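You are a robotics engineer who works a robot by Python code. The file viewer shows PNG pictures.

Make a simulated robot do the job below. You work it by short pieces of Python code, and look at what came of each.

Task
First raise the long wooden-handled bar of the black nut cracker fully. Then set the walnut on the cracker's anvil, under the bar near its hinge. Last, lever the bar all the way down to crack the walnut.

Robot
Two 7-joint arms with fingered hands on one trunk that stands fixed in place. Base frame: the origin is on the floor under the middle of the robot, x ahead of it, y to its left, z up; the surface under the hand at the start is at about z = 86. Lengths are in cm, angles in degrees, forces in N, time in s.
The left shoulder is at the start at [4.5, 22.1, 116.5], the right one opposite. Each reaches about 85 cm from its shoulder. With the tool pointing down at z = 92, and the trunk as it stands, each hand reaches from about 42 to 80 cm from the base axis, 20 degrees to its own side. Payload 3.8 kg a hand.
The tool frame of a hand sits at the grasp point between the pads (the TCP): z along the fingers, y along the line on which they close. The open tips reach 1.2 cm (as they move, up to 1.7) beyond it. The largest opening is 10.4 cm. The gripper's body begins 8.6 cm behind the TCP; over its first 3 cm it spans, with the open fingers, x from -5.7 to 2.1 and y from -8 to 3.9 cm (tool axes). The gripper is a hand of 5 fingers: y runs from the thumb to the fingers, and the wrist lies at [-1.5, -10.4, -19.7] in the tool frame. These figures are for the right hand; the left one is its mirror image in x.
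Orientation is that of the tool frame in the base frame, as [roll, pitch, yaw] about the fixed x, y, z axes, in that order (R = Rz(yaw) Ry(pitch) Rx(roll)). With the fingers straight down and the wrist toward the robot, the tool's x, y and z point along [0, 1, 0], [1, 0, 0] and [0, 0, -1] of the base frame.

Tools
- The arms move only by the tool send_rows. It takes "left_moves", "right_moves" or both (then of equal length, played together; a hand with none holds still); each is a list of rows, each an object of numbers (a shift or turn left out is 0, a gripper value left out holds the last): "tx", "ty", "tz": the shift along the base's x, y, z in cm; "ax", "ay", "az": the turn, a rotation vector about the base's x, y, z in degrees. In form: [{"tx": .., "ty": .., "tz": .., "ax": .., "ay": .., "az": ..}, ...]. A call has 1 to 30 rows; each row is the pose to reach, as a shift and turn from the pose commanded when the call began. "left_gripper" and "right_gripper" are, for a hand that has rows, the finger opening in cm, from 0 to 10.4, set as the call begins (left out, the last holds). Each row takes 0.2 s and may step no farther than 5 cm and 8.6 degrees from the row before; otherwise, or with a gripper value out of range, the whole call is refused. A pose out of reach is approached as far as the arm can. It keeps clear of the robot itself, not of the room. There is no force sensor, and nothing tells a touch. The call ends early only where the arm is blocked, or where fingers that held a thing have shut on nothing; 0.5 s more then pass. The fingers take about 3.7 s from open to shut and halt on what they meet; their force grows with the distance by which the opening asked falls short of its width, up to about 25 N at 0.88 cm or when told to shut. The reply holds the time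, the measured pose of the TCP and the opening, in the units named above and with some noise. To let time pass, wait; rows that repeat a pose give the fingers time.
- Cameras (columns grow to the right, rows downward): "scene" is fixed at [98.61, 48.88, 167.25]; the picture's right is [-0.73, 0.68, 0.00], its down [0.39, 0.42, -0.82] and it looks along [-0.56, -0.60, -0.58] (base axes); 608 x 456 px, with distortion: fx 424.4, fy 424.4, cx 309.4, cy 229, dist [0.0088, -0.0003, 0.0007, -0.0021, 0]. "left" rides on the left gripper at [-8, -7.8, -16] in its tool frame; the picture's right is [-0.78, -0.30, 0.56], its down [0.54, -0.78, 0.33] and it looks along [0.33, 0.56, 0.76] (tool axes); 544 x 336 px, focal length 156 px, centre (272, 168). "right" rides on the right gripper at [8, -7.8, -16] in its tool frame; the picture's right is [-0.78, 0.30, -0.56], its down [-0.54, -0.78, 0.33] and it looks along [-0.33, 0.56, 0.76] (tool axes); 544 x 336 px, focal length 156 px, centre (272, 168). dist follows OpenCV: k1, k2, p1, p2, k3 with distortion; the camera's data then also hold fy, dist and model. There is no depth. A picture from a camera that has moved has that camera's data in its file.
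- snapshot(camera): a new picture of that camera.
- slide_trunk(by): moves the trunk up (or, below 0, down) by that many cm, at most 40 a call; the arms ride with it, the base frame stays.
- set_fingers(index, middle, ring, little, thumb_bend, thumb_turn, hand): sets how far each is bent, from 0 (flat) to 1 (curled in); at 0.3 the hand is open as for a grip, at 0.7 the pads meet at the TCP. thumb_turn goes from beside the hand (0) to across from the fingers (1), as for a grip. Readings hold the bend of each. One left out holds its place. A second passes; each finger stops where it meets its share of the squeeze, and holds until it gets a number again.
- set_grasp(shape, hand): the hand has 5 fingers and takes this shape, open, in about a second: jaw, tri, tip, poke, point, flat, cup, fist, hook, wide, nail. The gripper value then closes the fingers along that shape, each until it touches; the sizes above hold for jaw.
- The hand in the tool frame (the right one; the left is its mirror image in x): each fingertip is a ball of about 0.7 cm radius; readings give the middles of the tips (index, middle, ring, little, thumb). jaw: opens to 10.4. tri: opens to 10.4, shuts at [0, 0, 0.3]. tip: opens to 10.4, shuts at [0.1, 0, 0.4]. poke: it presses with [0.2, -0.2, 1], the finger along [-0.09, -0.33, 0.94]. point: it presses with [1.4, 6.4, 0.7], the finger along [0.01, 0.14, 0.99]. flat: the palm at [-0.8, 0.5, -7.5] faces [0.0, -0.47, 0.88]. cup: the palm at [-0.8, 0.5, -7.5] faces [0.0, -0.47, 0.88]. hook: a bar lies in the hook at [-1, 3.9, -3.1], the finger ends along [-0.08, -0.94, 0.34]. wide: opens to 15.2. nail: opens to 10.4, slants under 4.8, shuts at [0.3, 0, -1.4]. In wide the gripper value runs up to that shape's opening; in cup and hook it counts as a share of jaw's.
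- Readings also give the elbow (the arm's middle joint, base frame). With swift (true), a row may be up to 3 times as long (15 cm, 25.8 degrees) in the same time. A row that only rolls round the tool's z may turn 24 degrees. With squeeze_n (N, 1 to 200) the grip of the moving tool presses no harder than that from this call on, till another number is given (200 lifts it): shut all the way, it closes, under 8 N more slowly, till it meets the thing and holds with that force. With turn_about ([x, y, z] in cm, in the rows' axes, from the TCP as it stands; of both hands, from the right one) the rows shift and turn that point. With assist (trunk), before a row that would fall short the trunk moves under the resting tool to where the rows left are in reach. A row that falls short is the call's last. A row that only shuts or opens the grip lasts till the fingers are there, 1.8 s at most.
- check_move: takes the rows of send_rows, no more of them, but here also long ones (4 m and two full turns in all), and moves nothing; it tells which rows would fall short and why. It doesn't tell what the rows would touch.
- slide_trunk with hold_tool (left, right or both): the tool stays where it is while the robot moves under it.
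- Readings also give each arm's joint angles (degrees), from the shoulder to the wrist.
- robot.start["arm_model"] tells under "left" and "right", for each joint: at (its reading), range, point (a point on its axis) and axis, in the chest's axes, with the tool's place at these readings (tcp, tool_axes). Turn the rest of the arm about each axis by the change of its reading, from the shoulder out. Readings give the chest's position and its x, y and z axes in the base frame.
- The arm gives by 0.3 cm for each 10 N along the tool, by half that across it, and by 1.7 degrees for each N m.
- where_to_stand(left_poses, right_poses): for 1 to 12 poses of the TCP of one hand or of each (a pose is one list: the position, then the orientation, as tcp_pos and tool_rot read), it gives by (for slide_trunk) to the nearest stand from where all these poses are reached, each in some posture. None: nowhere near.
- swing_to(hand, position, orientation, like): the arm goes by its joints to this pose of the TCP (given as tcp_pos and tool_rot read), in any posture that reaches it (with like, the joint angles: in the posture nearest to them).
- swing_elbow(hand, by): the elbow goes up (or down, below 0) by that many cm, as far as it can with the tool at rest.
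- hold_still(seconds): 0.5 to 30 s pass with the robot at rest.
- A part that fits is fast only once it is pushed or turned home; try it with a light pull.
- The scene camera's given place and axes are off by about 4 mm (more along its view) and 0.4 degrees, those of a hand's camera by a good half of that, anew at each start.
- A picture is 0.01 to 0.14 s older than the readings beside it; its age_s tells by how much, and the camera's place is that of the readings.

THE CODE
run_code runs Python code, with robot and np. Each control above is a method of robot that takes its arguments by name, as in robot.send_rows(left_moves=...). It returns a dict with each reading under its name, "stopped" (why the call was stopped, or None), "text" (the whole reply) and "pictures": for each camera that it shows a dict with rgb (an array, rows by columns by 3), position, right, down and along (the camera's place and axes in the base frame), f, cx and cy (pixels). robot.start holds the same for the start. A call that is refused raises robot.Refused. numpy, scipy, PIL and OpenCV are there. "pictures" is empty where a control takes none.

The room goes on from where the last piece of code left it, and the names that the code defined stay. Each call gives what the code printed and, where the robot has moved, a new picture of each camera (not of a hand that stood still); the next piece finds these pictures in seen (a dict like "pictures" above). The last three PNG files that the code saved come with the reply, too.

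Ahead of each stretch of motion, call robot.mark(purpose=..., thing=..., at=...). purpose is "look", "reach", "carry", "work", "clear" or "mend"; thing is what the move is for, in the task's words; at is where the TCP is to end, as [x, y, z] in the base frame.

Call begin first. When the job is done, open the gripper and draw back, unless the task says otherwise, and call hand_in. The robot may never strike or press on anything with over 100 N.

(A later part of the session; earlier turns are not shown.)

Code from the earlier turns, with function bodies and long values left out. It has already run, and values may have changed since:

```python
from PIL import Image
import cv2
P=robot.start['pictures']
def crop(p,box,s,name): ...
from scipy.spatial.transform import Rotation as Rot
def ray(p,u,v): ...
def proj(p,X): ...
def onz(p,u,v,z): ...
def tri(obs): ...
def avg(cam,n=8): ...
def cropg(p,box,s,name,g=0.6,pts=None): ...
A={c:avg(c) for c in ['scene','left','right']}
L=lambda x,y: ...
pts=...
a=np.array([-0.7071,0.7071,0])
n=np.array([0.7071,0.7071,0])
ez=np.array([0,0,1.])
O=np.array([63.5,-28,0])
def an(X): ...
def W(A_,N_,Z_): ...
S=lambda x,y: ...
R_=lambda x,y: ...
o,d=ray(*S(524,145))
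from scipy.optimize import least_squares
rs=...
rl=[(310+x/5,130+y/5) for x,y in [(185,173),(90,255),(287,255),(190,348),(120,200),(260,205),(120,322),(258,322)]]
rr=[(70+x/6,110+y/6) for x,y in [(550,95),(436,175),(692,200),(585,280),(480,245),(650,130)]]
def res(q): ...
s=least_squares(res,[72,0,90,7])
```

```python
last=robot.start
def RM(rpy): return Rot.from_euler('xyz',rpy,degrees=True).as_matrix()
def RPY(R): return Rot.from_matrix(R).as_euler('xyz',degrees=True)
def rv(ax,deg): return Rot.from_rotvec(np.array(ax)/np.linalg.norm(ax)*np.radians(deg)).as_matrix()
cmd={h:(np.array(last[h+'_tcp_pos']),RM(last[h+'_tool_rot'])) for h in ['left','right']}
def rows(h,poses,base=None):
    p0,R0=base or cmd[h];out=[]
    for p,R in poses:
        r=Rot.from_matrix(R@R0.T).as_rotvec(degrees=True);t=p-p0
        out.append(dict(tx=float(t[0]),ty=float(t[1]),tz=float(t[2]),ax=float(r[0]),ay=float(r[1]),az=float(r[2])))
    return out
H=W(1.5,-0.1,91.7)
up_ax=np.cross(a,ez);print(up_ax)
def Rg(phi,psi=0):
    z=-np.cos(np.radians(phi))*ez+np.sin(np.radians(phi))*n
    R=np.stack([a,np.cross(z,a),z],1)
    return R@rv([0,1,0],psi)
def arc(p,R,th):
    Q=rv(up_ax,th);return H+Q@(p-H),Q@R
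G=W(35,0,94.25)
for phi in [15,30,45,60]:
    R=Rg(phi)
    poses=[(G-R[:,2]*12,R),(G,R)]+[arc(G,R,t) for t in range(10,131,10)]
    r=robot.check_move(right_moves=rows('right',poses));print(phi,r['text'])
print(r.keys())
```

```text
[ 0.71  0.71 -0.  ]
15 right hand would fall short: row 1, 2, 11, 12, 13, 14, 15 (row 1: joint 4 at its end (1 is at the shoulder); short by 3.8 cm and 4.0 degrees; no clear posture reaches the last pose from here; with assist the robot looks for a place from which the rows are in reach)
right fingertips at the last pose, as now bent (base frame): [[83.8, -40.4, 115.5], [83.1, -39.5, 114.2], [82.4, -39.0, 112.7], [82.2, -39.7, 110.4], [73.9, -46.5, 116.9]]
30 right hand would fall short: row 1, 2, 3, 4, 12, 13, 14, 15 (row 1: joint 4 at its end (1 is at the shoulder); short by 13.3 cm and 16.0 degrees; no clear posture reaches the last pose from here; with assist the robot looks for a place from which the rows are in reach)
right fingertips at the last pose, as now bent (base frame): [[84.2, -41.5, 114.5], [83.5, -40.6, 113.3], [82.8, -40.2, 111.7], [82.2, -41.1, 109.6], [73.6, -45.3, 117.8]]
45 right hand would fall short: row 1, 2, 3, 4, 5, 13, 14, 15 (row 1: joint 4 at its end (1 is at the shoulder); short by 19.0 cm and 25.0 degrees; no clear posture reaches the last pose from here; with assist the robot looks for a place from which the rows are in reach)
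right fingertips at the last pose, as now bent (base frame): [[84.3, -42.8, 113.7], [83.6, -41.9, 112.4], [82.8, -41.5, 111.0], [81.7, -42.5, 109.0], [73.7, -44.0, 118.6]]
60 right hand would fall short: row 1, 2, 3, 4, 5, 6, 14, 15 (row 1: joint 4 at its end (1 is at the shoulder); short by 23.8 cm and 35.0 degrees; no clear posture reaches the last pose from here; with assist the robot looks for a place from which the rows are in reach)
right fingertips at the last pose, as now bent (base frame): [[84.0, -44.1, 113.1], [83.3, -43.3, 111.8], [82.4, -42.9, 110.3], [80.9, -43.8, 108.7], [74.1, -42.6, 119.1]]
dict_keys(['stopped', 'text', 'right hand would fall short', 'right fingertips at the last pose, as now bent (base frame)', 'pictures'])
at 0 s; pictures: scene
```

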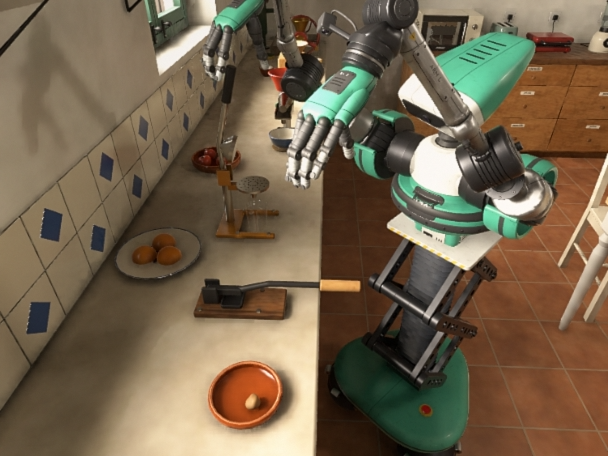

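```python
AM=robot.start['arm_model']
def rod(k,t):
    K=np.array([[0,-k[2],k[1]],[k[2],0,-k[0]],[-k[1],k[0],0]]);return np.eye(3)+np.sin(t)*K+(1-np.cos(t))*K@K
MM={h:dict(at=np.array(AM[h]['at']),rg=np.array(AM[h]['range']),pt=np.array(AM[h]['point']),ax=np.array(AM[h]['axis'])/np.linalg.norm(AM[h]['axis'],axis=1)[:,None],tcp=np.array(AM[h]['tcp']),R=np.array(AM[h]['tool_axes']).T) for h in AM}
CH=(np.array(last['chest position']),np.array(last['chest axes']).T)
def fk(h,q,ch=None):
    m=MM[h];t,R=ch or CH;t=t.copy();pts=[];axs=[]
    for i in range(7):
        pts.append(R@m['pt'][i]+t);axs.append(R@m['ax'][i])
        Q=rod(m['ax'][i],np.radians(q[i]-m['at'][i]))
        t=t+R@(m['pt'][i]-Q@m['pt'][i]);R=R@Q
    return R@m['tcp']+t,R@m['R'],np.array(pts),np.array(axs)
def ik(h,p,R,q0,ch=None,it=60):
    q=np.array(q0,float);rg=MM[h]['rg']
    for k in range(it):
        x,Rx,pts,axs=fk(h,q,ch)
        e=np.r_[p-x,20*Rot.from_matrix(R@Rx.T).as_rotvec()]
        if np.linalg.norm(e)<0.02: break
        J=np.r_[np.cross(axs,x-pts).T,20*axs.T]
        for _ in range(2):
            dq=J.T@np.linalg.solve(J@J.T+2*np.eye(6),e)
            bad=((q<=rg[:,0]+1e-6)&(dq<0))|((q>=rg[:,1]-1e-6)&(dq>0))
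            if not bad.any():break
            J[:,bad]=0
        dq=np.degrees(dq);dq*=min(1,15/np.abs(dq).max())
        q=np.clip(q+dq,rg[:,0],rg[:,1])
    return q,np.linalg.norm(e),pts
for h in MM: print(fk(h,last[h+'_joint angles'])[0],fk(h,last[h+'_joint angles'])[2][[1,3,5]])
rng=np.random.default_rng(0)
def sols(h,p,R,ch=None,N=30):
    out=[]
    for i in range(N):
        q,e,pts=ik(h,p,R,rng.uniform(MM[h]['rg'][:,0],MM[h]['rg'][:,1]),ch)
        if e<0.1: out.append((q,pts))
    return sorted(out,key=lambda s:(s[0][5]>0,s[1][3][2]))
for phi in [0,20,40]:
    print('phi',phi)
    for q,pts in sols('right',G,Rg(phi)): print(q.round(),'elbow',pts[3].round(),an(pts[3]).round(),'wrist',pts[5].round())
for phi in [0,15,30,45,60]:
  for mx in [80,100,120]:
    ps=[list(map(float,np.r_[p,RPY(R)])) for p,R in [arc(G,Rg(phi),t) for t in np.linspace(0,mx,6)]]
    print(phi,mx,robot.where_to_stand(right_poses=ps)['text'])
```

```text
[ 57.96   8.22 138.63] [[  4.59  22.08 116.51]
 [ 28.15  20.35 133.94]
 [ 47.51   9.7  158.36]]
[ 47.91 -25.84 143.83] [[  4.58 -22.14 116.5 ]
 [ 22.48 -35.67 135.43]
 [ 37.46 -27.34 163.55]]
phi 0
code6:26: RuntimeWarning: divide by zero encountered in scalar divide
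  dq=np.degrees(dq);dq*=min(1,15/np.abs(dq).max())
[  16.   -9.  -19.  134.   11. -112.  -20.] elbow [ 12. -17.  89.] [ 45. -28.  89.] wrist [ 32. -12. 114.]
[ 68.  50. -67. 134.  56. -72.  35.] elbow [ 23. -43. 107.] [ 18. -39. 107.] wrist [ 32. -12. 114.]
[ 111.   51. -109.  134.   63.  -51.   49.] elbow [ 25. -43. 120.] [ 17. -38. 120.] wrist [ 32. -12. 114.]
[-62. 131.  64. 134.  64. -47.  52.] elbow [ 25. -42. 123.] [ 17. -38. 123.] wrist [ 32. -12. 114.]
[-36. 147.  39. 134.  63. -26.  69.] elbow [ 24. -36. 134.] [ 22. -34. 134.] wrist [ 32. -12. 114.]
[ 149.   28. -145.  134.   60.  -20.   76.] elbow [ 23. -34. 136.] [ 24. -33. 136.] wrist [ 32. -12. 114.]
[  18.   -3.  -20.  134. -164.  110.  166.] elbow [ 13. -19.  89.] [ 42. -30.  89.] wrist [ 32. -12. 114.]
[  20.    2.  -22.  134. -159.  109.  172.] elbow [ 14. -22.  89.] [ 39. -31.  89.] wrist [ 32. -12. 114.]
[  34.   27.  -35.  134. -139.   95. -165.] elbow [ 19. -34.  94.] [ 27. -36.  94.] wrist [ 32. -12. 114.]
[  34.   28.  -35.  134. -139.   95. -165.] elbow [ 19. -34.  94.] [ 27. -36.  94.] wrist [ 32. -12. 114.]
[  64.   49.  -63.  134. -125.   74. -147.] elbow [ 23. -42. 106.] [ 18. -39. 106.] wrist [ 32. -12. 114.]
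[ -36.  147.   39.  134. -117.   26. -111.] elbow [ 24. -36. 134.] [ 22. -34. 134.] wrist [ 32. -12. 114.]
[ -35.  147.   39.  134. -117.   26. -111.] elbow [ 24. -36. 134.] [ 22. -34. 134.] wrist [ 32. -12. 114.]
[ -35.  147.   39.  134. -117.   26. -111.] elbow [ 24. -36. 134.] [ 22. -34. 134.] wrist [ 32. -12. 114.]
phi 20
[ -4. -23. -11. 143.  14. -93. -42.] elbow [  2. -10.  90.] [ 56. -31.  90.] wrist [ 28. -16. 109.]
[ 80.  65. -91. 143.  30. -43.  54.] elbow [ 19. -47. 112.] [ 18. -45. 112.] wrist [ 28. -16. 109.]
[ 85.  65. -95. 143.  30. -42.  56.] elbow [ 19. -47. 113.] [ 18. -45. 113.] wrist [ 28. -16. 109.]
[ 87.  65. -97. 143.  29. -41.  58.] elbow [ 19. -47. 114.] [ 18. -45. 114.] wrist [ 28. -16. 109.]
[ 109.   62. -118.  143.   24.  -37.   70.] elbow [ 20. -47. 118.] [ 17. -44. 118.] wrist [ 28. -16. 109.]
[ 113.   61. -122.  143.   22.  -37.   73.] elbow [ 21. -46. 119.] [ 17. -43. 119.] wrist [ 28. -16. 109.]
[-33. 147.  24. 143. -11. -33. 132.] elbow [ 23. -37. 134.] [ 22. -35. 134.] wrist [ 28. -16. 109.]
[   4.   12.  -17.  143. -151.   80.  169.] elbow [  6. -27.  88.] [ 41. -40.  88.] wrist [ 28. -16. 109.]
[   5.   15.  -18.  143. -150.   79.  171.] elbow [  6. -29.  88.] [ 40. -41.  88.] wrist [ 28. -16. 109.]
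[  -4.  -20.  -11.  143. -164.   92.  141.] elbow [  2. -12.  89.] [ 55. -32.  89.] wrist [ 28. -16. 109.]
[  68.   65.  -78.  143. -148.   45. -132.] elbow [ 18. -47. 110.] [ 18. -46. 110.] wrist [ 28. -16. 109.]
[ 119.   59. -129.  143. -161.   35. -100.] elbow [ 21. -46. 121.] [ 17. -43. 121.] wrist [ 28. -16. 109.]
[ -56.  124.   46.  143. -164.   34.  -95.] elbow [ 22. -45. 123.] [ 18. -42. 123.] wrist [ 28. -16. 109.]
[ -55.  124.   46.  143. -164.   34.  -95.] elbow [ 22. -45. 123.] [ 18. -42. 123.] wrist [ 28. -16. 109.]
phi 40
[-17.  -3.  -7. 144.  44. -60. -43.] elbow [ -5. -20.  89.] [ 54. -43.  89.] wrist [ 25. -19. 103.]
[-11.  29. -14. 144.  40. -40. -15.] elbow [ -1. -35.  91.] [ 40. -51.  91.] wrist [ 25. -19. 103.]
[-19. -23.  -4. 144.  41. -72. -58.] elbow [ -4. -11.  91.] [ 60. -36.  91.] wrist [ 25. -19. 103.]
[-19. -23.  -4. 144.  41. -72. -58.] elbow [ -4. -11.  91.] [ 60. -36.  91.] wrist [ 25. -19. 103.]
[ -8.  38. -18. 144.  35. -35.  -3.] elbow [  1. -39.  93.] [ 36. -52.  93.] wrist [ 25. -19. 103.]
[ -7.  40. -18. 144.  33. -34.  -1.] elbow [  2. -40.  93.] [ 35. -52.  93.] wrist [ 25. -19. 103.]
[  3.  55. -29. 144.  17. -27.  27.] elbow [  6. -45.  98.] [ 29. -53.  98.] wrist [ 25. -19. 103.]
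[  8.  60. -34. 144.  10. -26.  38.] elbow [  7. -46. 100.] [ 27. -53. 100.] wrist [ 25. -19. 103.]
[ 15.  64. -42. 144.   1. -25.  50.] elbow [  9. -48. 102.] [ 25. -52. 102.] wrist [ 25. -19. 103.]
[ 50.  72. -76. 144. -19. -28.  80.] elbow [ 13. -49. 108.] [ 21. -51. 108.] wrist [ 25. -19. 103.]
[ 70.  72. -97. 144. -26. -30.  91.] elbow [ 15. -49. 111.] [ 20. -49. 111.] wrist [ 25. -19. 103.]
[  87.   71. -114.  144.  -31.  -32.  100.] elbow [ 16. -49. 113.] [ 19. -48. 113.] wrist [ 25. -19. 103.]
[  92.   70. -119.  144.  -33.  -33.  102.] elbow [ 17. -49. 114.] [ 18. -48. 114.] wrist [ 25. -19. 103.]
[ 119.   59. -147.  144.  -41.  -42.  122.] elbow [ 21. -46. 121.] [ 17. -43. 121.] wrist [ 25. -19. 103.]
[ -17.   -1.   -7.  144. -136.   58.  139.] elbow [ -4. -21.  89.] [ 53. -43.  89.] wrist [ 25. -19. 103.]
[ -19.  -23.   -4.  144. -139.   72.  122.] elbow [ -5. -11.  91.] [ 60. -36.  91.] wrist [ 25. -19. 103.]
[  -9.   34.  -16.  144. -143.   37.  172.] elbow [  0. -38.  92.] [ 38. -52.  92.] wrist [ 25. -19. 103.]
[  -5.   45.  -21.  144. -151.   31. -172.] elbow [  3. -42.  95.] [ 33. -53.  95.] wrist [ 25. -19. 103.]
[  -0.   51.  -26.  144. -158.   28. -160.] elbow [  5. -44.  97.] [ 30. -53.  97.] wrist [ 25. -19. 103.]
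[   1.   53.  -27.  144. -160.   28. -157.] elbow [  5. -45.  98.] [ 30. -53.  98.] wrist [ 25. -19. 103.]
[   1.   53.  -27.  144. -161.   27. -156.] elbow [  5. -45.  98.] [ 29. -53.  98.] wrist [ 25. -19. 103.]
[  41.   71.  -68.  144.  164.   27. -105.] elbow [ 12. -49. 107.] [ 21. -51. 107.] wrist [ 25. -19. 103.]
[  41.   71.  -68.  144.  164.   27. -105.] elbow [ 12. -49. 107.] [ 21. -51. 107.] wrist [ 25. -19. 103.]
[-54. 128.  26. 144. 137.  47. -51.] elbow [ 22. -44. 123.] [ 17. -41. 123.] wrist [ 25. -19. 103.]
[-44. 147.  16. 144. 136.  60. -34.] elbow [ 26. -37. 130.] [ 20. -33. 130.] wrist [ 25. -19. 103.]
0 80 by: None
0 100 by: None
0 120 by: None
15 80 by: None
15 100 by: None
15 120 by: None
30 80 by: 10.0
30 100 by: None
30 120 by: None
45 80 by: 10.0
45 100 by: None
45 120 by: None
60 80 by: 10.0
60 100 by: 10.0
60 120 by: None
at 0 s; pictures: scene
```

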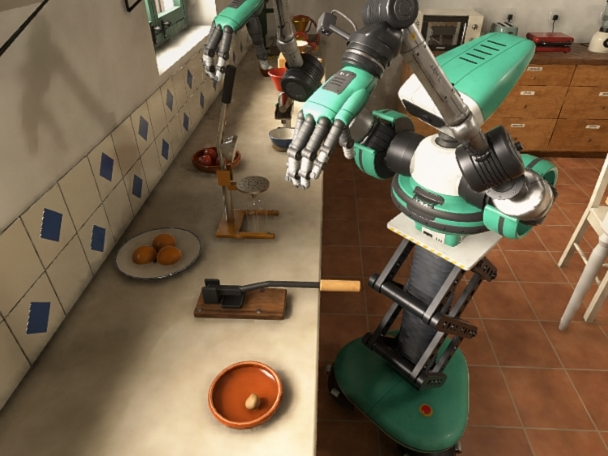

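```python
import warnings;warnings.filterwarnings('ignore')
wr=np.array([-1.5,-10.4,-19.7]);SR=np.array([4.58,-22.14,116.5])
G=W(33.5,0,94.25)
for phi in [0,15,30,45,60]:
  for psi in [0,-15,-30]:
    R=Rg(phi,psi)
    s=f'{phi} {psi} w0 {an(G+R@wr).round()} '
    for dz in [0,10]:
        s+=' | '+' '.join(f'{np.linalg.norm(p+Q@wr-SR-dz*ez):.0f}' for p,Q in [(G-R[:,2]*5,R)]+[arc(G,R,t) for t in (0,10,20,30,60,90,100,110,120)])
    print(s)
```

```text
0 0 w0 [ 32. -10. 114.]  | 31 31 33 36 41 57 72 76 80 84 | 31 33 33 36 40 55 72 77 82 86
0 -15 w0 [ 37. -10. 114.]  | 28 29 30 34 38 56 72 77 82 86 | 29 31 31 33 37 53 72 77 82 87
0 -30 w0 [ 42. -10. 112.]  | 27 28 28 31 36 54 72 77 82 87 | 29 31 29 30 33 51 70 76 82 87
15 0 w0 [ 32. -15. 111.]  | 25 27 28 32 36 52 67 72 76 80 | 28 31 30 32 35 51 67 72 77 81
15 -15 w0 [ 37. -15. 110.]  | 22 25 26 29 33 51 68 73 77 81 | 25 29 28 29 32 48 67 72 78 82
15 -30 w0 [ 42. -15. 109.]  | 22 24 24 26 31 49 67 73 78 83 | 26 29 26 26 29 46 66 72 78 83
30 0 w0 [ 32. -19. 106.]  | 22 25 26 28 31 46 62 67 71 75 | 27 31 29 30 32 46 62 67 72 76
30 -15 w0 [ 37. -19. 106.]  | 19 23 23 24 28 45 62 68 72 77 | 24 29 27 26 28 43 61 67 73 78
30 -30 w0 [ 42. -18. 104.]  | 19 23 21 22 26 44 62 68 73 78 | 25 30 26 24 25 41 61 67 73 78
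45 0 w0 [ 32. -21. 101.]  | 22 26 25 25 28 41 56 61 65 69 | 29 33 31 29 30 41 56 61 66 71
45 -15 w0 [ 37. -21. 101.]  | 19 24 22 22 24 39 57 62 67 72 | 27 32 28 26 26 38 56 62 67 72
45 -30 w0 [ 42. -20.  99.]  | 20 25 21 20 22 38 57 63 69 74 | 28 32 27 24 23 36 55 62 68 74
60 0 w0 [ 32. -22.  95.]  | 26 30 27 25 26 36 50 55 60 64 | 34 38 34 31 30 36 50 55 60 65
60 -15 w0 [ 37. -22.  95.]  | 23 28 24 22 22 34 51 57 62 67 | 32 36 31 28 26 33 50 56 62 67
60 -30 w0 [ 42. -21.  94.]  | 24 28 23 20 20 33 52 58 64 69 | 33 37 31 26 23 31 50 57 63 69
at 0 s; pictures: none, as the robot has not moved
```

```python
pl,Rl=cmd['left'];pr,Rr=cmd['right']
cropg(A['scene'],(275,55,385,195),7,'a.png',g=0.8,pts=pl+np.array(last['left_fingertips'])@Rl.T)
cropg(A['scene'],(195,0,285,90),10,'b.png',g=0.8,pts=pr+np.array(last['right_fingertips'])@Rr.T)
cropg(A['right'],(230,120,400,270),6,'c.png',g=0.7,pts=pr+np.array(last['right_fingertips'])@Rr.T)
```

```text
at 0 s; pictures: a.png, b.png, c.png
```

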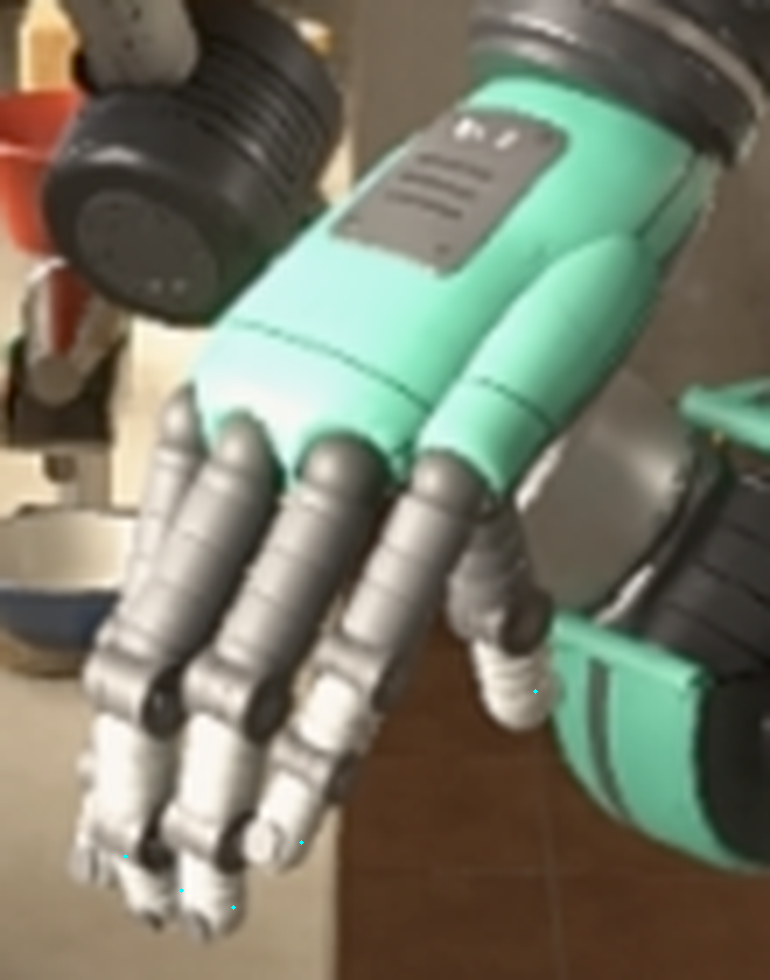

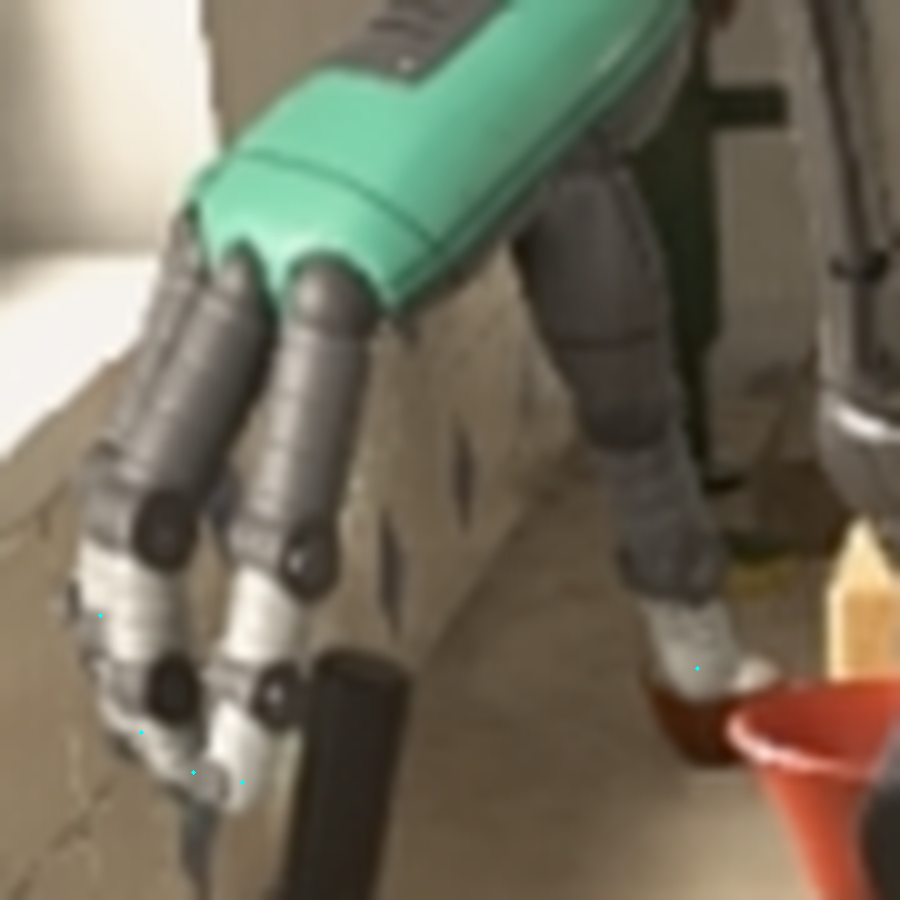

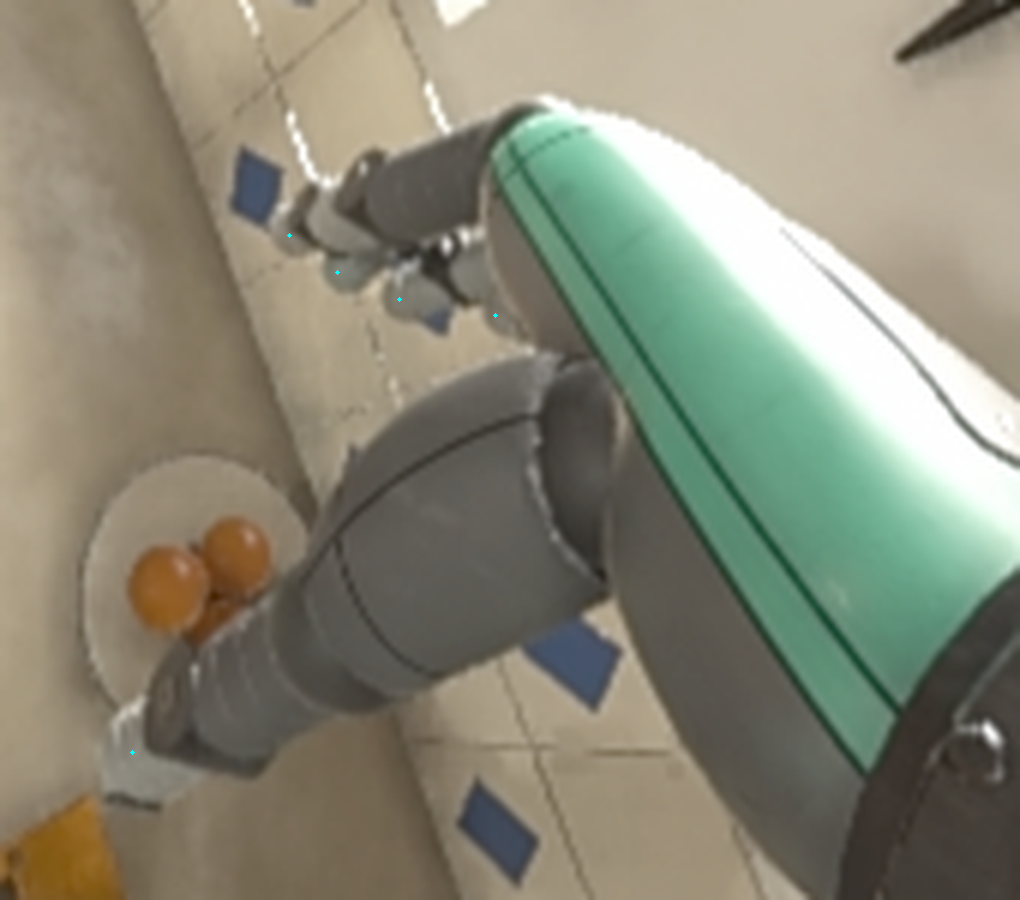

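```python
S=lambda x,y:(A['scene'],195+x/10,y/10)
R_=lambda x,y:(A['right'],230+x/6,120+y/6)
for k,o in {'tip':[S(232,780),R_(290,232)],'DIP side':[S(280,695),R_(305,215)],'PIP side':[S(310,562),R_(360,185)],'MCP':[S(335,290),R_(505,160)],'thumbtip':[S(690,665),R_(135,755)],'thumb IP':[S(675,570),R_(205,720)],'thumb MP':[S(620,400),R_(345,635)],'thumb base':[S(575,200),R_(560,470)]}.items():
    X,e=tri(o);print(k,Rr.T@(X-pr),e)
hl=np.array([-1.2,2.0,-4.8])
Gc=W(34,0,94.25)
for phi in [35,45,55,65]:
    R=Rg(phi);G=Gc-R@hl
    print(phi,an(G+R@wr),' '.join(f'{np.linalg.norm(p+Q@wr-SR):.0f}' for p,Q in [(G+R[:,1]*8,R),(G+ez*8,R)]+[arc(G,R,t) for t in (0,10,20,30,60,90,100,110,120)]))
    poses=[(G+R[:,1]*8,R),(G,R)]+[arc(G,R,t) for t in range(10,121,10)]
    r=robot.check_move(right_moves=rows('right',poses));print(phi,r['text'])
```

```text
tip [0.49 5.95 0.22] [array([0.2, 0.2]), array([ 0.3, -0.1])]
DIP side [ 1.13  5.11 -1.41] [array([-0.1, -0.1]), array([-0.2,  0.1])]
PIP side [ 1.43  4.35 -3.84] [array([-0.3, -0.4]), array([-0.8,  0.3])]
MCP [ 1.2   2.78 -8.09] [array([0.9, 1.2]), array([ 2.6, -1.1])]
thumbtip [-0.13 -5.82  0.17] [array([0.3, 0.1]), array([ 0.5, -0.2])]
thumb IP [ 0.04 -5.31 -1.9 ] [array([-0.3, -0.2]), array([-0.7,  0.3])]
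thumb MP [ 0.22 -4.16 -5.32] [array([0.1, 0. ]), array([ 0.1, -0. ])]
thumb base [ 0.92 -2.83 -9.27] [array([-0.3, -0.4]), array([-1.3,  0.4])]
35 [ 33.7  -18.7   99.34] 31 24 28 26 26 28 40 56 61 65 70
35 right hand would fall short: row 13, 14 (row 13: the arm is stretched; short by 3.7 cm and 6.0 degrees; no clear posture reaches the last pose from here; with assist the robot looks for a place from which the rows are in reach)
right fingertips at the last pose, as now bent (base frame): [[79.0, -35.0, 121.2], [78.5, -34.3, 119.7], [77.9, -34.1, 118.1], [77.4, -35.3, 116.1], [67.9, -37.6, 124.0]]
45 [ 33.7  -19.3   96.02] 31 25 30 27 26 26 37 52 57 62 67
45 right hand would fall short: row 14 (row 14: the arm is stretched; short by 5.6 cm and 9.0 degrees; no clear posture reaches the last pose from here; it does with the tool turned by [12.0, 9.0, -26.0] degrees about the base axes; with assist the robot looks for a place from which the rows are in reach)
right fingertips at the last pose, as now bent (base frame): [[79.8, -35.5, 120.6], [79.3, -34.8, 119.2], [78.7, -34.6, 117.6], [77.8, -35.8, 115.7], [68.7, -36.2, 124.2]]
55 [ 33.7  -19.32  92.64] 31 27 32 29 27 26 34 49 54 59 64
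55 right hand would fall short: row 1, 14 (row 1: joint 4 at its end (1 is at the shoulder); short by 18.4 cm and 23.0 degrees; the last pose is in reach with the trunk moved by -10.0 cm; with assist the robot looks for a place from which the rows are in reach)
right fingertips at the last pose, as now bent (base frame): [[80.6, -36.1, 120.1], [80.1, -35.5, 118.6], [79.4, -35.2, 117.0], [78.2, -36.5, 115.3], [69.7, -34.9, 124.3]]
65 [ 33.7  -18.74  89.31] 32 29 35 31 28 26 32 47 52 57 61
65 right hand would fall short: row 1, 2, 3, 4, 5, 6 (row 1: joint 4 at its end (1 is at the shoulder); short by 22.0 cm and 31.0 degrees; another posture of the arm reaches the last pose; with assist the robot looks for a place from which the rows are in reach)
right fingertips at the last pose, as now bent (base frame): [[81.1, -36.9, 119.5], [80.6, -36.2, 118.0], [79.9, -36.0, 116.5], [78.5, -37.1, 114.9], [70.9, -33.8, 124.3]]
at 0 s; pictures: scene
```

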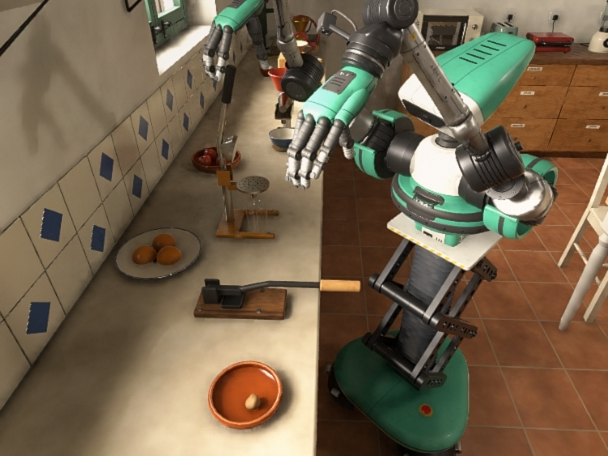

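```python
from scipy.spatial.transform import Slerp
def ease(N):
    t=np.arange(1,N+1)/N;return 0.25*t+0.75*(3*t**2-2*t**3)
def bez(ctrl,R0,R1,N,rend=1.0):
    sl=Slerp([0,1],Rot.from_matrix([R0,R1]));out=[]
    for s in ease(N):
        c=np.array(ctrl,float)
        while len(c)>1:c=c[:-1]*(1-s)+c[1:]*s
        out.append((c[0],sl(min(1,s/rend)).as_matrix()))
    return out
def sim(h,poses):
    q=last[h+'_joint angles'];ch=(np.array(last['chest position']),np.array(last['chest axes']).T)
    for p,R in poses:
        q,e,pts=ik(h,p,R,q,ch);print(an(p).round(),q.round(),round(e,1),'el',an(pts[3]).round(),'wr',an(pts[5]).round(),round(np.linalg.norm(pts[5]-pts[1]),1))
def chk(**k): print(robot.check_move(**{h+'_moves':rows(h,v) for h,v in k.items()})['text'])
def go(left=None,right=None,show=True,**k):
    global last
    mv={h:v for h,v in [('left',left),('right',right)] if v is not None}
    last=robot.send_rows(**{h+'_moves':rows(h,v) for h,v in mv.items()},**k)
    for h,v in mv.items(): cmd[h]=v[-1]
    if show: print(last['text'])
    for h in mv:
        print(h,'err(a,n,z)',an(last[h+'_tcp_pos'])-an(cmd[h][0]),'rot',Rot.from_matrix(RM(last[h+'_tool_rot'])@cmd[h][1].T).as_rotvec(degrees=True),'stopped',last['stopped'])
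    return last
hl=np.array([-1.2,1.5,-5.1])
RG=Rg(45);G=W(34,0,94.25)-RG@hl
pre=G+ez*7+n*1.5
pR=bez([pr,W(34,4,128),pre],Rr,RG,22)
def RL(gam,t1,t2):
    y=-a*np.cos(np.radians(gam))+n*np.sin(np.radians(gam));z=-ez
    R=np.stack([np.cross(y,z),y,z],1)
    return R@rv([1,0,0],-t1)@rv([0,1,0],t2)
wl=np.array([1.5,-10.4,-19.7])
RLh=RL(10,12,8);print(an(W(16,28.9,88.4)+RLh@wl))
pL=bez([pl,W(18.5,27,101)],Rl,RLh,22)
sim('right',pR);sim('left',pL)
chk(left=pL,right=pR)
chk(right=pR[1::2]+[(G,RG)]+[arc(G,RG,t) for t in range(10,121,10)])
```

```text
[ 29.84  25.18 105.52]
[ 13.  -9. 143.] [ 140.   34.  -67.   59. -100.  114. -156.] 0.0 el [ 23. -35. 135.] wr [ 19. -18. 163.] 56.8
[ 14.  -8. 142.] [ 138.   36.  -66.   64.  -98.  113. -153.] 0.0 el [ 22. -35. 134.] wr [ 20. -18. 162.] 55.6
[ 15.  -8. 141.] [ 136.   38.  -64.   71.  -97.  112. -150.] 0.0 el [ 22. -36. 133.] wr [ 22. -17. 160.] 54.0
[ 17.  -7. 140.] [ 134.   40.  -63.   78.  -95.  110. -146.] 0.0 el [ 21. -36. 132.] wr [ 23. -17. 159.] 52.1
[ 19.  -6. 138.] [ 131.   42.  -62.   85.  -94.  107. -142.] 0.0 el [ 20. -37. 131.] wr [ 25. -17. 157.] 49.9
[ 20.  -4. 137.] [ 128.   44.  -61.   92.  -94.  103. -139.] 0.0 el [ 20. -37. 130.] wr [ 26. -17. 154.] 47.4
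[ 22.  -3. 135.] [ 125.   46.  -60.  100.  -94.   99. -135.] 0.0 el [ 19. -38. 128.] wr [ 28. -17. 152.] 44.7
[ 24.  -2. 132.] [ 122.   48.  -60.  107.  -95.   95. -132.] 0.0 el [ 18. -39. 127.] wr [ 29. -16. 149.] 41.8
[ 26.  -1. 130.] [ 119.   50.  -59.  114.  -96.   90. -129.] 0.0 el [ 18. -39. 126.] wr [ 31. -16. 145.] 38.8
[ 27.  -0. 127.] [ 115.   53.  -60.  121.  -99.   84. -126.] 0.0 el [ 18. -40. 124.] wr [ 32. -16. 142.] 35.8
[ 29.   1. 124.] [ 111.   55.  -61.  127. -104.   78. -124.] 0.0 el [ 17. -41. 123.] wr [ 33. -16. 138.] 32.9
[ 30.   1. 121.] [ 107.   57.  -62.  133. -110.   73. -121.] 0.0 el [ 17. -41. 121.] wr [ 34. -16. 134.] 30.2
[ 31.   2. 118.] [ 103.   59.  -65.  138. -118.   67. -118.] 0.0 el [ 17. -42. 119.] wr [ 34. -16. 130.] 27.7
[ 32.   3. 115.] [  98.   61.  -68.  143. -127.   62. -116.] 0.0 el [ 17. -43. 118.] wr [ 35. -16. 126.] 25.7
[ 33.   3. 112.] [  92.   61.  -71.  144. -136.   56. -115.] 0.5 el [ 17. -43. 116.] wr [ 35. -16. 123.] 25.0
[ 34.   3. 109.] [  87.   62.  -74.  144. -145.   50. -114.] 1.2 el [ 17. -43. 114.] wr [ 34. -16. 119.] 25.0
[ 34.   4. 106.] [  81.   63.  -77.  144. -157.   44. -112.] 1.3 el [ 17. -44. 113.] wr [ 34. -16. 115.] 25.0
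[ 35.   4. 103.] [  54.   61.  -60.  144. -164.   42. -121.] 1.0 el [ 19. -45. 106.] wr [ 34. -16. 112.] 25.0
[ 35.   4. 101.] [  26.   51.  -40.  144. -164.   40. -141.] 0.3 el [ 24. -47.  99.] wr [ 34. -17. 109.] 25.0
[35.  4. 99.] [  17.   47.  -35.  143. -164.   36. -149.] 0.0 el [ 27. -48.  96.] wr [ 34. -17. 106.] 25.6
[35.  4. 98.] [  13.   46.  -34.  141. -164.   31. -153.] 0.0 el [ 28. -48.  96.] wr [ 34. -17. 104.] 26.5
[35.  4. 97.] [  11.   46.  -34.  140. -164.   28. -155.] 0.0 el [ 29. -49.  95.] wr [ 34. -17. 103.] 27.1
[ 29.  22. 138.] [ 128.    2.  -47.   36.   51. -108.   25.] 0.0 el [ 59.  10. 133.] wr [ 38.  15. 158.] 60.8
[ 29.  22. 137.] [ 125.    4.  -47.   40.   51. -108.   25.] 0.0 el [ 59.  11. 132.] wr [ 38.  16. 157.] 60.3
[ 29.  22. 136.] [ 123.    6.  -47.   45.   51. -107.   26.] 0.0 el [ 59.  12. 131.] wr [ 38.  16. 155.] 59.6
[ 28.  22. 134.] [ 120.    7.  -47.   50.   51. -107.   27.] 0.0 el [ 60.  13. 130.] wr [ 38.  16. 154.] 58.8
[ 28.  23. 133.] [ 116.    9.  -47.   54.   52. -106.   27.] 0.0 el [ 60.  14. 128.] wr [ 37.  16. 152.] 57.9
[ 27.  23. 131.] [ 113.   11.  -47.   58.   52. -104.   27.] 0.0 el [ 60.  15. 126.] wr [ 37.  17. 150.] 57.1
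[ 27.  23. 129.] [ 110.   12.  -47.   62.   52. -102.   27.] 0.0 el [ 60.  16. 125.] wr [ 37.  17. 148.] 56.2
[ 26.  23. 127.] [ 106.   14.  -47.   66.   52. -100.   27.] 0.0 el [ 60.  17. 123.] wr [ 36.  17. 146.] 55.3
[ 25.  24. 124.] [103.  15. -48.  69.  51. -98.  26.] 0.0 el [ 61.  18. 121.] wr [ 36.  18. 143.] 54.5
[ 25.  24. 122.] [100.  16. -48.  72.  51. -95.  25.] 0.0 el [ 61.  18. 120.] wr [ 36.  18. 141.] 53.8
[ 24.  24. 120.] [ 96.  17. -48.  74.  51. -92.  24.] 0.0 el [ 62.  19. 118.] wr [ 35.  19. 138.] 53.2
[ 23.  25. 117.] [ 93.  18. -49.  75.  50. -88.  22.] 0.0 el [ 62.  19. 117.] wr [ 35.  19. 136.] 52.8
[ 23.  25. 115.] [ 91.  19. -50.  76.  50. -85.  20.] 0.0 el [ 62.  19. 115.] wr [ 35.  20. 133.] 52.5
[ 22.  25. 113.] [ 88.  20. -50.  77.  49. -81.  19.] 0.0 el [ 63.  19. 114.] wr [ 34.  20. 131.] 52.3
[ 21.  26. 111.] [ 86.  20. -51.  77.  49. -78.  17.] 0.0 el [ 63.  19. 113.] wr [ 34.  21. 129.] 52.2
[ 21.  26. 109.] [ 83.  21. -51.  77.  49. -75.  15.] 0.0 el [ 63.  19. 112.] wr [ 34.  21. 126.] 52.3
[ 20.  26. 107.] [ 82.  21. -52.  76.  49. -72.  13.] 0.0 el [ 63.  19. 111.] wr [ 33.  22. 124.] 52.5
[ 20.  26. 105.] [ 80.  21. -52.  75.  49. -69.  11.] 0.0 el [ 63.  19. 110.] wr [ 33.  22. 123.] 52.7
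[ 19.  27. 104.] [ 79.  21. -53.  75.  49. -66.   9.] 0.0 el [ 63.  19. 109.] wr [ 33.  23. 121.] 53.0
[ 19.  27. 103.] [ 78.  20. -53.  74.  49. -64.   7.] 0.0 el [ 63.  19. 109.] wr [ 33.  23. 120.] 53.2
[ 19.  27. 102.] [ 77.  20. -53.  73.  49. -63.   6.] 0.0 el [ 63.  19. 109.] wr [ 33.  23. 119.] 53.4
[ 18.  27. 101.] [ 77.  20. -54.  72.  49. -62.   5.] 0.0 el [ 63.  18. 108.] wr [ 32.  23. 118.] 53.6
right hand would fall short: row 15, 16, 17, 18, 19, 20, 21, 22 (row 15: joint 4 at its end (1 is at the shoulder); short by 1.7 cm and 2.0 degrees; another posture of the arm reaches the last pose; with assist the robot looks for a place from which the rows are in reach)
left fingertips at the last pose, as now bent (base frame): [[73.9, 0.4, 101.8], [75.0, 1.7, 101.9], [75.9, 3.1, 102.6], [76.0, 4.5, 104.6], [64.9, 7.5, 99.5]]
right fingertips at the last pose, as now bent (base frame): [[43.9, 3.3, 100.5], [45.2, 2.2, 100.5], [46.2, 0.8, 100.8], [46.2, -1.3, 102.0], [38.4, -3.0, 92.3]]
right hand would fall short: row 8, 9, 10, 11, 12, 13, 14, 15, 24 (row 8: joint 4 at its end (1 is at the shoulder); short by 4.9 cm and 5.0 degrees; no clear posture reaches the last pose from here; it does with the tool turned by [12.0, 9.0, -26.0] degrees about the base axes; with assist the robot looks for a place from which the rows are in reach)
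right fingertips at the last pose, as now bent (base frame): [[80.3, -35.2, 120.6], [79.8, -34.5, 119.1], [79.2, -34.3, 117.5], [78.3, -35.5, 115.6], [69.2, -35.9, 124.2]]
at 0 s; pictures: scene
```

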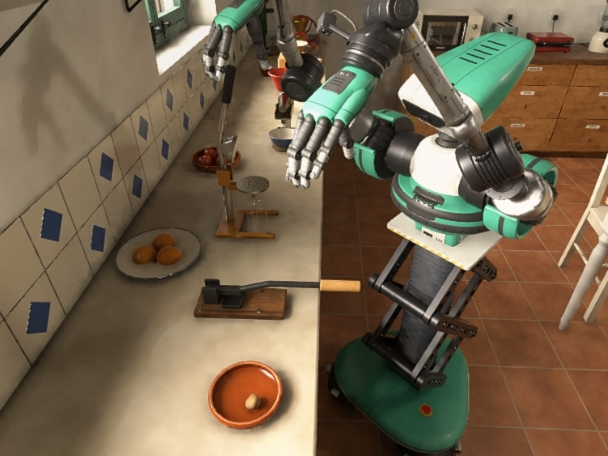

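```python
def segd(p1,p2,q1,q2):
    s=np.linspace(0,1,40)[:,None];X=p1+(p2-p1)*s;Y=q1+(q2-q1)*s
    return np.linalg.norm(X[:,None]-Y[None],axis=2).min()
def juic(pts,x):
    segs=[(pts[1],pts[3]),(pts[3],pts[5]),(pts[5],x)]
    return round(min(segd(u,v,W(-1.2,-36,105),W(4.5,-36,138)) for u,v in segs),1),round(min(segd(u,v,W(7.3,-37,102),W(7.3,-37,88)) for u,v in segs),1)
q0=np.array(last['right_joint angles'])
for seed in [[0,30,-20,138,25,-40,0],[11,46,-34,140,16,-28,25]]:
    q1,e,pts=ik('right',pre,RG,seed);print(q1,e)
    for s in np.linspace(0,1,11):
        x,R,pts,_=fk('right',q0+(q1-q0)*s);u=(pre-pr)/np.linalg.norm(pre-pr)
        print(an(x).round(),'off',np.linalg.norm(np.cross(x-pr,u)).round(),'el',an(pts[3]).round(),'wr',an(pts[5]).round(),'cam',(x+R@[8,-7.8,-16]).round(),juic(pts,x))
    q=q1
    for t in range(0,111,10):
        p,R=arc(G,RG,t);q,e,pts=ik('right',p,R,q);print(t,q.round(),round(e,1),'el',an(pts[3]).round(),'wr',an(pts[5]).round(),juic(pts,p))
```

```text
[  0.54  31.72 -23.46 139.75  31.15 -34.38  -1.93] 0.003950270900383427
[ 13.  -9. 144.] off 0.0 el [ 24. -34. 135.] wr [ 19. -18. 164.] cam [ 40. -18. 160.] (np.float64(18.9), np.float64(36.0))
[ 17.   2. 137.] off 9.0 el [ 21. -32. 131.] wr [ 17. -11. 156.] cam [ 45. -13. 155.] (np.float64(17.7), np.float64(32.0))
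[ 24.   9. 132.] off 15.0 el [ 19. -30. 125.] wr [ 16.  -5. 147.] cam [ 49. -11. 151.] (np.float64(17.5), np.float64(26.8))
[ 31.  12. 131.] off 20.0 el [ 18. -29. 119.] wr [ 16.  -2. 138.] cam [ 53. -10. 145.] (np.float64(17.9), np.float64(21.7))
[ 35.  13. 132.] off 22.0 el [ 18. -29. 113.] wr [ 17.  -1. 130.] cam [ 56. -11. 137.] (np.float64(18.8), np.float64(17.2))
[ 34.  13. 132.] off 22.0 el [ 19. -30. 107.] wr [ 19.  -1. 123.] cam [ 58. -12. 127.] (np.float64(20.4), np.float64(14.4))
[ 30.  13. 130.] off 19.0 el [ 21. -32. 102.] wr [ 22.  -3. 116.] cam [ 56. -11. 116.] (np.float64(22.8), np.float64(14.5))
[ 26.  13. 123.] off 16.0 el [ 24. -35.  97.] wr [ 25.  -6. 111.] cam [ 50.  -9. 106.] (np.float64(26.3), np.float64(16.7))
[ 25.  12. 114.] off 13.0 el [ 27. -39.  94.] wr [ 28.  -9. 107.] cam [ 41.  -7. 101.] (np.float64(30.1), np.float64(20.2))
[ 28.   9. 104.] off 8.0 el [ 32. -43.  92.] wr [ 31. -13. 105.] cam [ 31.  -6. 100.] (np.float64(33.8), np.float64(24.0))
[35.  4. 97.] off 0.0 el [ 36. -48.  91.] wr [ 34. -17. 103.] cam [ 24.  -6. 102.] (np.float64(36.9), np.float64(27.7))
0 [ -7.  37. -26. 133.  33. -19.  -7.] 0.0 el [ 36. -51.  92.] wr [ 34. -19.  96.] (np.float64(37.6), np.float64(27.8))
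10 [ -4.  35. -20. 139.  40. -30.   2.] 0.0 el [ 36. -50.  92.] wr [ 32. -19. 102.] (np.float64(35.9), np.float64(26.9))
20 [  3.  34. -14. 142.  48. -40.  12.] 0.0 el [ 34. -48.  92.] wr [ 30. -19. 107.] (np.float64(33.6), np.float64(25.0))
30 [ 12.  33.  -8. 140.  57. -48.  21.] 0.0 el [ 31. -45.  92.] wr [ 27. -19. 112.] (np.float64(30.5), np.float64(22.5))
40 [ 21.  32.  -4. 135.  66. -54.  30.] 0.0 el [ 29. -42.  93.] wr [ 23. -19. 116.] (np.float64(27.1), np.float64(19.7))
50 [ 30.  32.  -1. 127.  75. -59.  36.] 0.0 el [ 26. -40.  95.] wr [ 19. -19. 119.] (np.float64(23.4), np.float64(17.0))
60 [ 38.  32.   1. 117.  81. -63.  40.] 0.0 el [ 24. -38.  97.] wr [ 14. -19. 122.] (np.float64(19.9), np.float64(14.8))
70 [ 46.  31.   2. 105.  87. -66.  43.] 0.0 el [ 22. -36.  99.] wr [  8. -19. 123.] (np.float64(16.8), np.float64(13.2))
80 [ 53.  31.   2.  91.  91. -68.  45.] 0.0 el [ 21. -34. 101.] wr [  3. -19. 124.] (np.float64(14.5), np.float64(12.3))
90 [ 61.  30.   2.  75.  94. -71.  44.] 0.0 el [ 20. -32. 104.] wr [ -3. -19. 124.] (np.float64(12.9), np.float64(12.3))
100 [ 71.  29.   1.  55.  96. -75.  42.] 0.0 el [ 19. -31. 108.] wr [ -8. -19. 123.] (np.float64(12.1), np.float64(13.6))
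110 [ 95.  28.  -2.  11.  95. -79.  28.] 0.1 el [ 18. -29. 118.] wr [-13. -19. 120.] (np.float64(11.9), np.float64(20.1))
[ 10.77  46.36 -33.81 139.75  15.89 -28.18  24.97] 0.0032261180317297968
[ 13.  -9. 144.] off 0.0 el [ 24. -34. 135.] wr [ 19. -18. 164.] cam [ 40. -18. 160.] (np.float64(18.9), np.float64(36.0))
[ 15.   1. 138.] off 8.0 el [ 21. -32. 131.] wr [ 16. -12. 156.] cam [ 46. -15. 156.] (np.float64(17.2), np.float64(32.0))
[ 21.   8. 133.] off 14.0 el [ 19. -31. 126.] wr [ 15.  -7. 148.] cam [ 50. -13. 151.] (np.float64(16.7), np.float64(26.9))
[ 27.  12. 130.] off 17.0 el [ 17. -31. 120.] wr [ 14.  -4. 139.] cam [ 54. -13. 145.] (np.float64(16.5), np.float64(21.7))
[ 30.  13. 129.] off 19.0 el [ 17. -32. 115.] wr [ 15.  -3. 131.] cam [ 58. -14. 137.] (np.float64(16.9), np.float64(17.0))
[ 31.  13. 128.] off 19.0 el [ 18. -33. 110.] wr [ 17.  -3. 124.] cam [ 59. -15. 126.] (np.float64(18.0), np.float64(13.4))
[ 29.  13. 126.] off 18.0 el [ 19. -35. 105.] wr [ 19.  -5. 117.] cam [ 56. -14. 115.] (np.float64(19.8), np.float64(12.1))
[ 27.  13. 120.] off 15.0 el [ 21. -38. 101.] wr [ 23.  -7. 112.] cam [ 49. -12. 106.] (np.float64(22.4), np.float64(13.6))
[ 27.  12. 113.] off 12.0 el [ 23. -42.  98.] wr [ 26. -10. 107.] cam [ 40.  -9. 100.] (np.float64(25.5), np.float64(16.3))
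[ 30.   9. 104.] off 7.0 el [ 26. -45.  96.] wr [ 30. -14. 105.] cam [ 31.  -7. 100.] (np.float64(29.0), np.float64(19.6))
[35.  4. 97.] off 0.0 el [ 29. -49.  95.] wr [ 34. -17. 103.] cam [ 24.  -6. 102.] (np.float64(32.6), np.float64(23.2))
0 [  0.  46. -34. 133.   9. -16.  24.] 0.0 el [ 32. -52.  95.] wr [ 34. -19.  96.] (np.float64(35.1), np.float64(25.2))
10 [  6.  50. -31. 139.  20. -22.  32.] 0.0 el [ 29. -51.  97.] wr [ 32. -19. 102.] (np.float64(32.3), np.float64(23.1))
20 [ 13.  54. -26. 142.  34. -26.  39.] 0.0 el [ 26. -50.  99.] wr [ 30. -19. 107.] (np.float64(29.2), np.float64(20.5))
30 [ 22.  59. -22. 140.  51. -27.  45.] 0.0 el [ 24. -50. 102.] wr [ 27. -19. 112.] (np.float64(25.8), np.float64(18.0))
40 [ 31.  63. -21. 135.  70. -27.  46.] 0.0 el [ 22. -50. 105.] wr [ 23. -19. 116.] (np.float64(22.6), np.float64(16.5))
50 [ 38.  63. -19. 127.  89. -30.  42.] 0.0 el [ 21. -49. 106.] wr [ 19. -19. 119.] (np.float64(19.5), np.float64(15.5))
60 [ 44.  60. -19. 117. 101. -36.  40.] 0.0 el [ 20. -47. 106.] wr [ 14. -19. 122.] (np.float64(16.5), np.float64(14.1))
70 [ 51.  56. -19. 105. 109. -43.  39.] 0.0 el [ 19. -45. 106.] wr [  8. -19. 123.] (np.float64(13.6), np.float64(12.6))
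80 [ 57.  52. -19.  91. 114. -50.  40.] 0.0 el [ 18. -42. 107.] wr [  3. -19. 124.] (np.float64(11.3), np.float64(11.4))
90 [ 65.  47. -21.  75. 118. -57.  40.] 0.0 el [ 18. -39. 108.] wr [ -3. -19. 124.] (np.float64(9.9), np.float64(11.1))
100 [ 74.  41. -23.  55. 120. -64.  39.] 0.0 el [ 17. -35. 110.] wr [ -8. -19. 123.] (np.float64(9.7), np.float64(12.4))
110 [ 95.  30. -26.  11. 118. -77.  28.] 0.1 el [ 18. -29. 118.] wr [-13. -19. 120.] (np.float64(11.9), np.float64(20.1))
at 0 s; pictures: none, as the robot has not moved
```

```python
robot.mark(purpose='reach',thing='wooden handle of the nut cracker bar',at=[41.0,-2.0,89.0])
last=robot.slide_trunk(by=7,hold_tool='both');print(last['text'])
```

```text
clock: 1.8
left_tcp_pos: [57.99, 8.42, 138.31]
left_tool_rot: [-179.9, 0.0, 90.1]
left_gripper_width: 10.35
left_shape: jaw
left_bend: [0.3, 0.3, 0.3, 0.3, 0.3, 0.97]
left_fingertips: [[-0.64, 5.83, 0.34], [1.14, 5.87, 0.39], [2.82, 6.01, 0.05], [4.38, 5.69, -1.88], [-0.02, -5.88, 0.19]]
left_joint angles: [111.3, 9.4, -48.2, 54.6, 50.9, -107.3, 31.9]
left_elbow: [29.75, 24.72, 134.84]
right_tcp_pos: [47.97, -25.78, 143.63]
right_tool_rot: [-179.9, 0.0, 90.0]
right_gripper_width: 10.35
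right_shape: jaw
right_bend: [0.3, 0.3, 0.3, 0.3, 0.3, 0.97]
right_fingertips: [[0.53, 5.8, 0.25], [-1.13, 5.87, 0.38], [-2.8, 5.95, -0.07], [-4.27, 5.68, -1.98], [-0.02, -5.84, 0.2]]
right_joint angles: [127.8, 43.3, -67.8, 74.6, -97.5, 109.3, -150.3]
right_elbow: [20.79, -40.26, 138.24]
trunk travel left (down, up): [-31.2, 14.5]
chest position: [-1.39, -0.08, 124.19]
chest axes: [[0.9984, 0.0, -0.0564], [0.0, 1.0, 0.0001], [0.0564, -0.0001, 0.9984]]
at 2 s; pictures: scene
```

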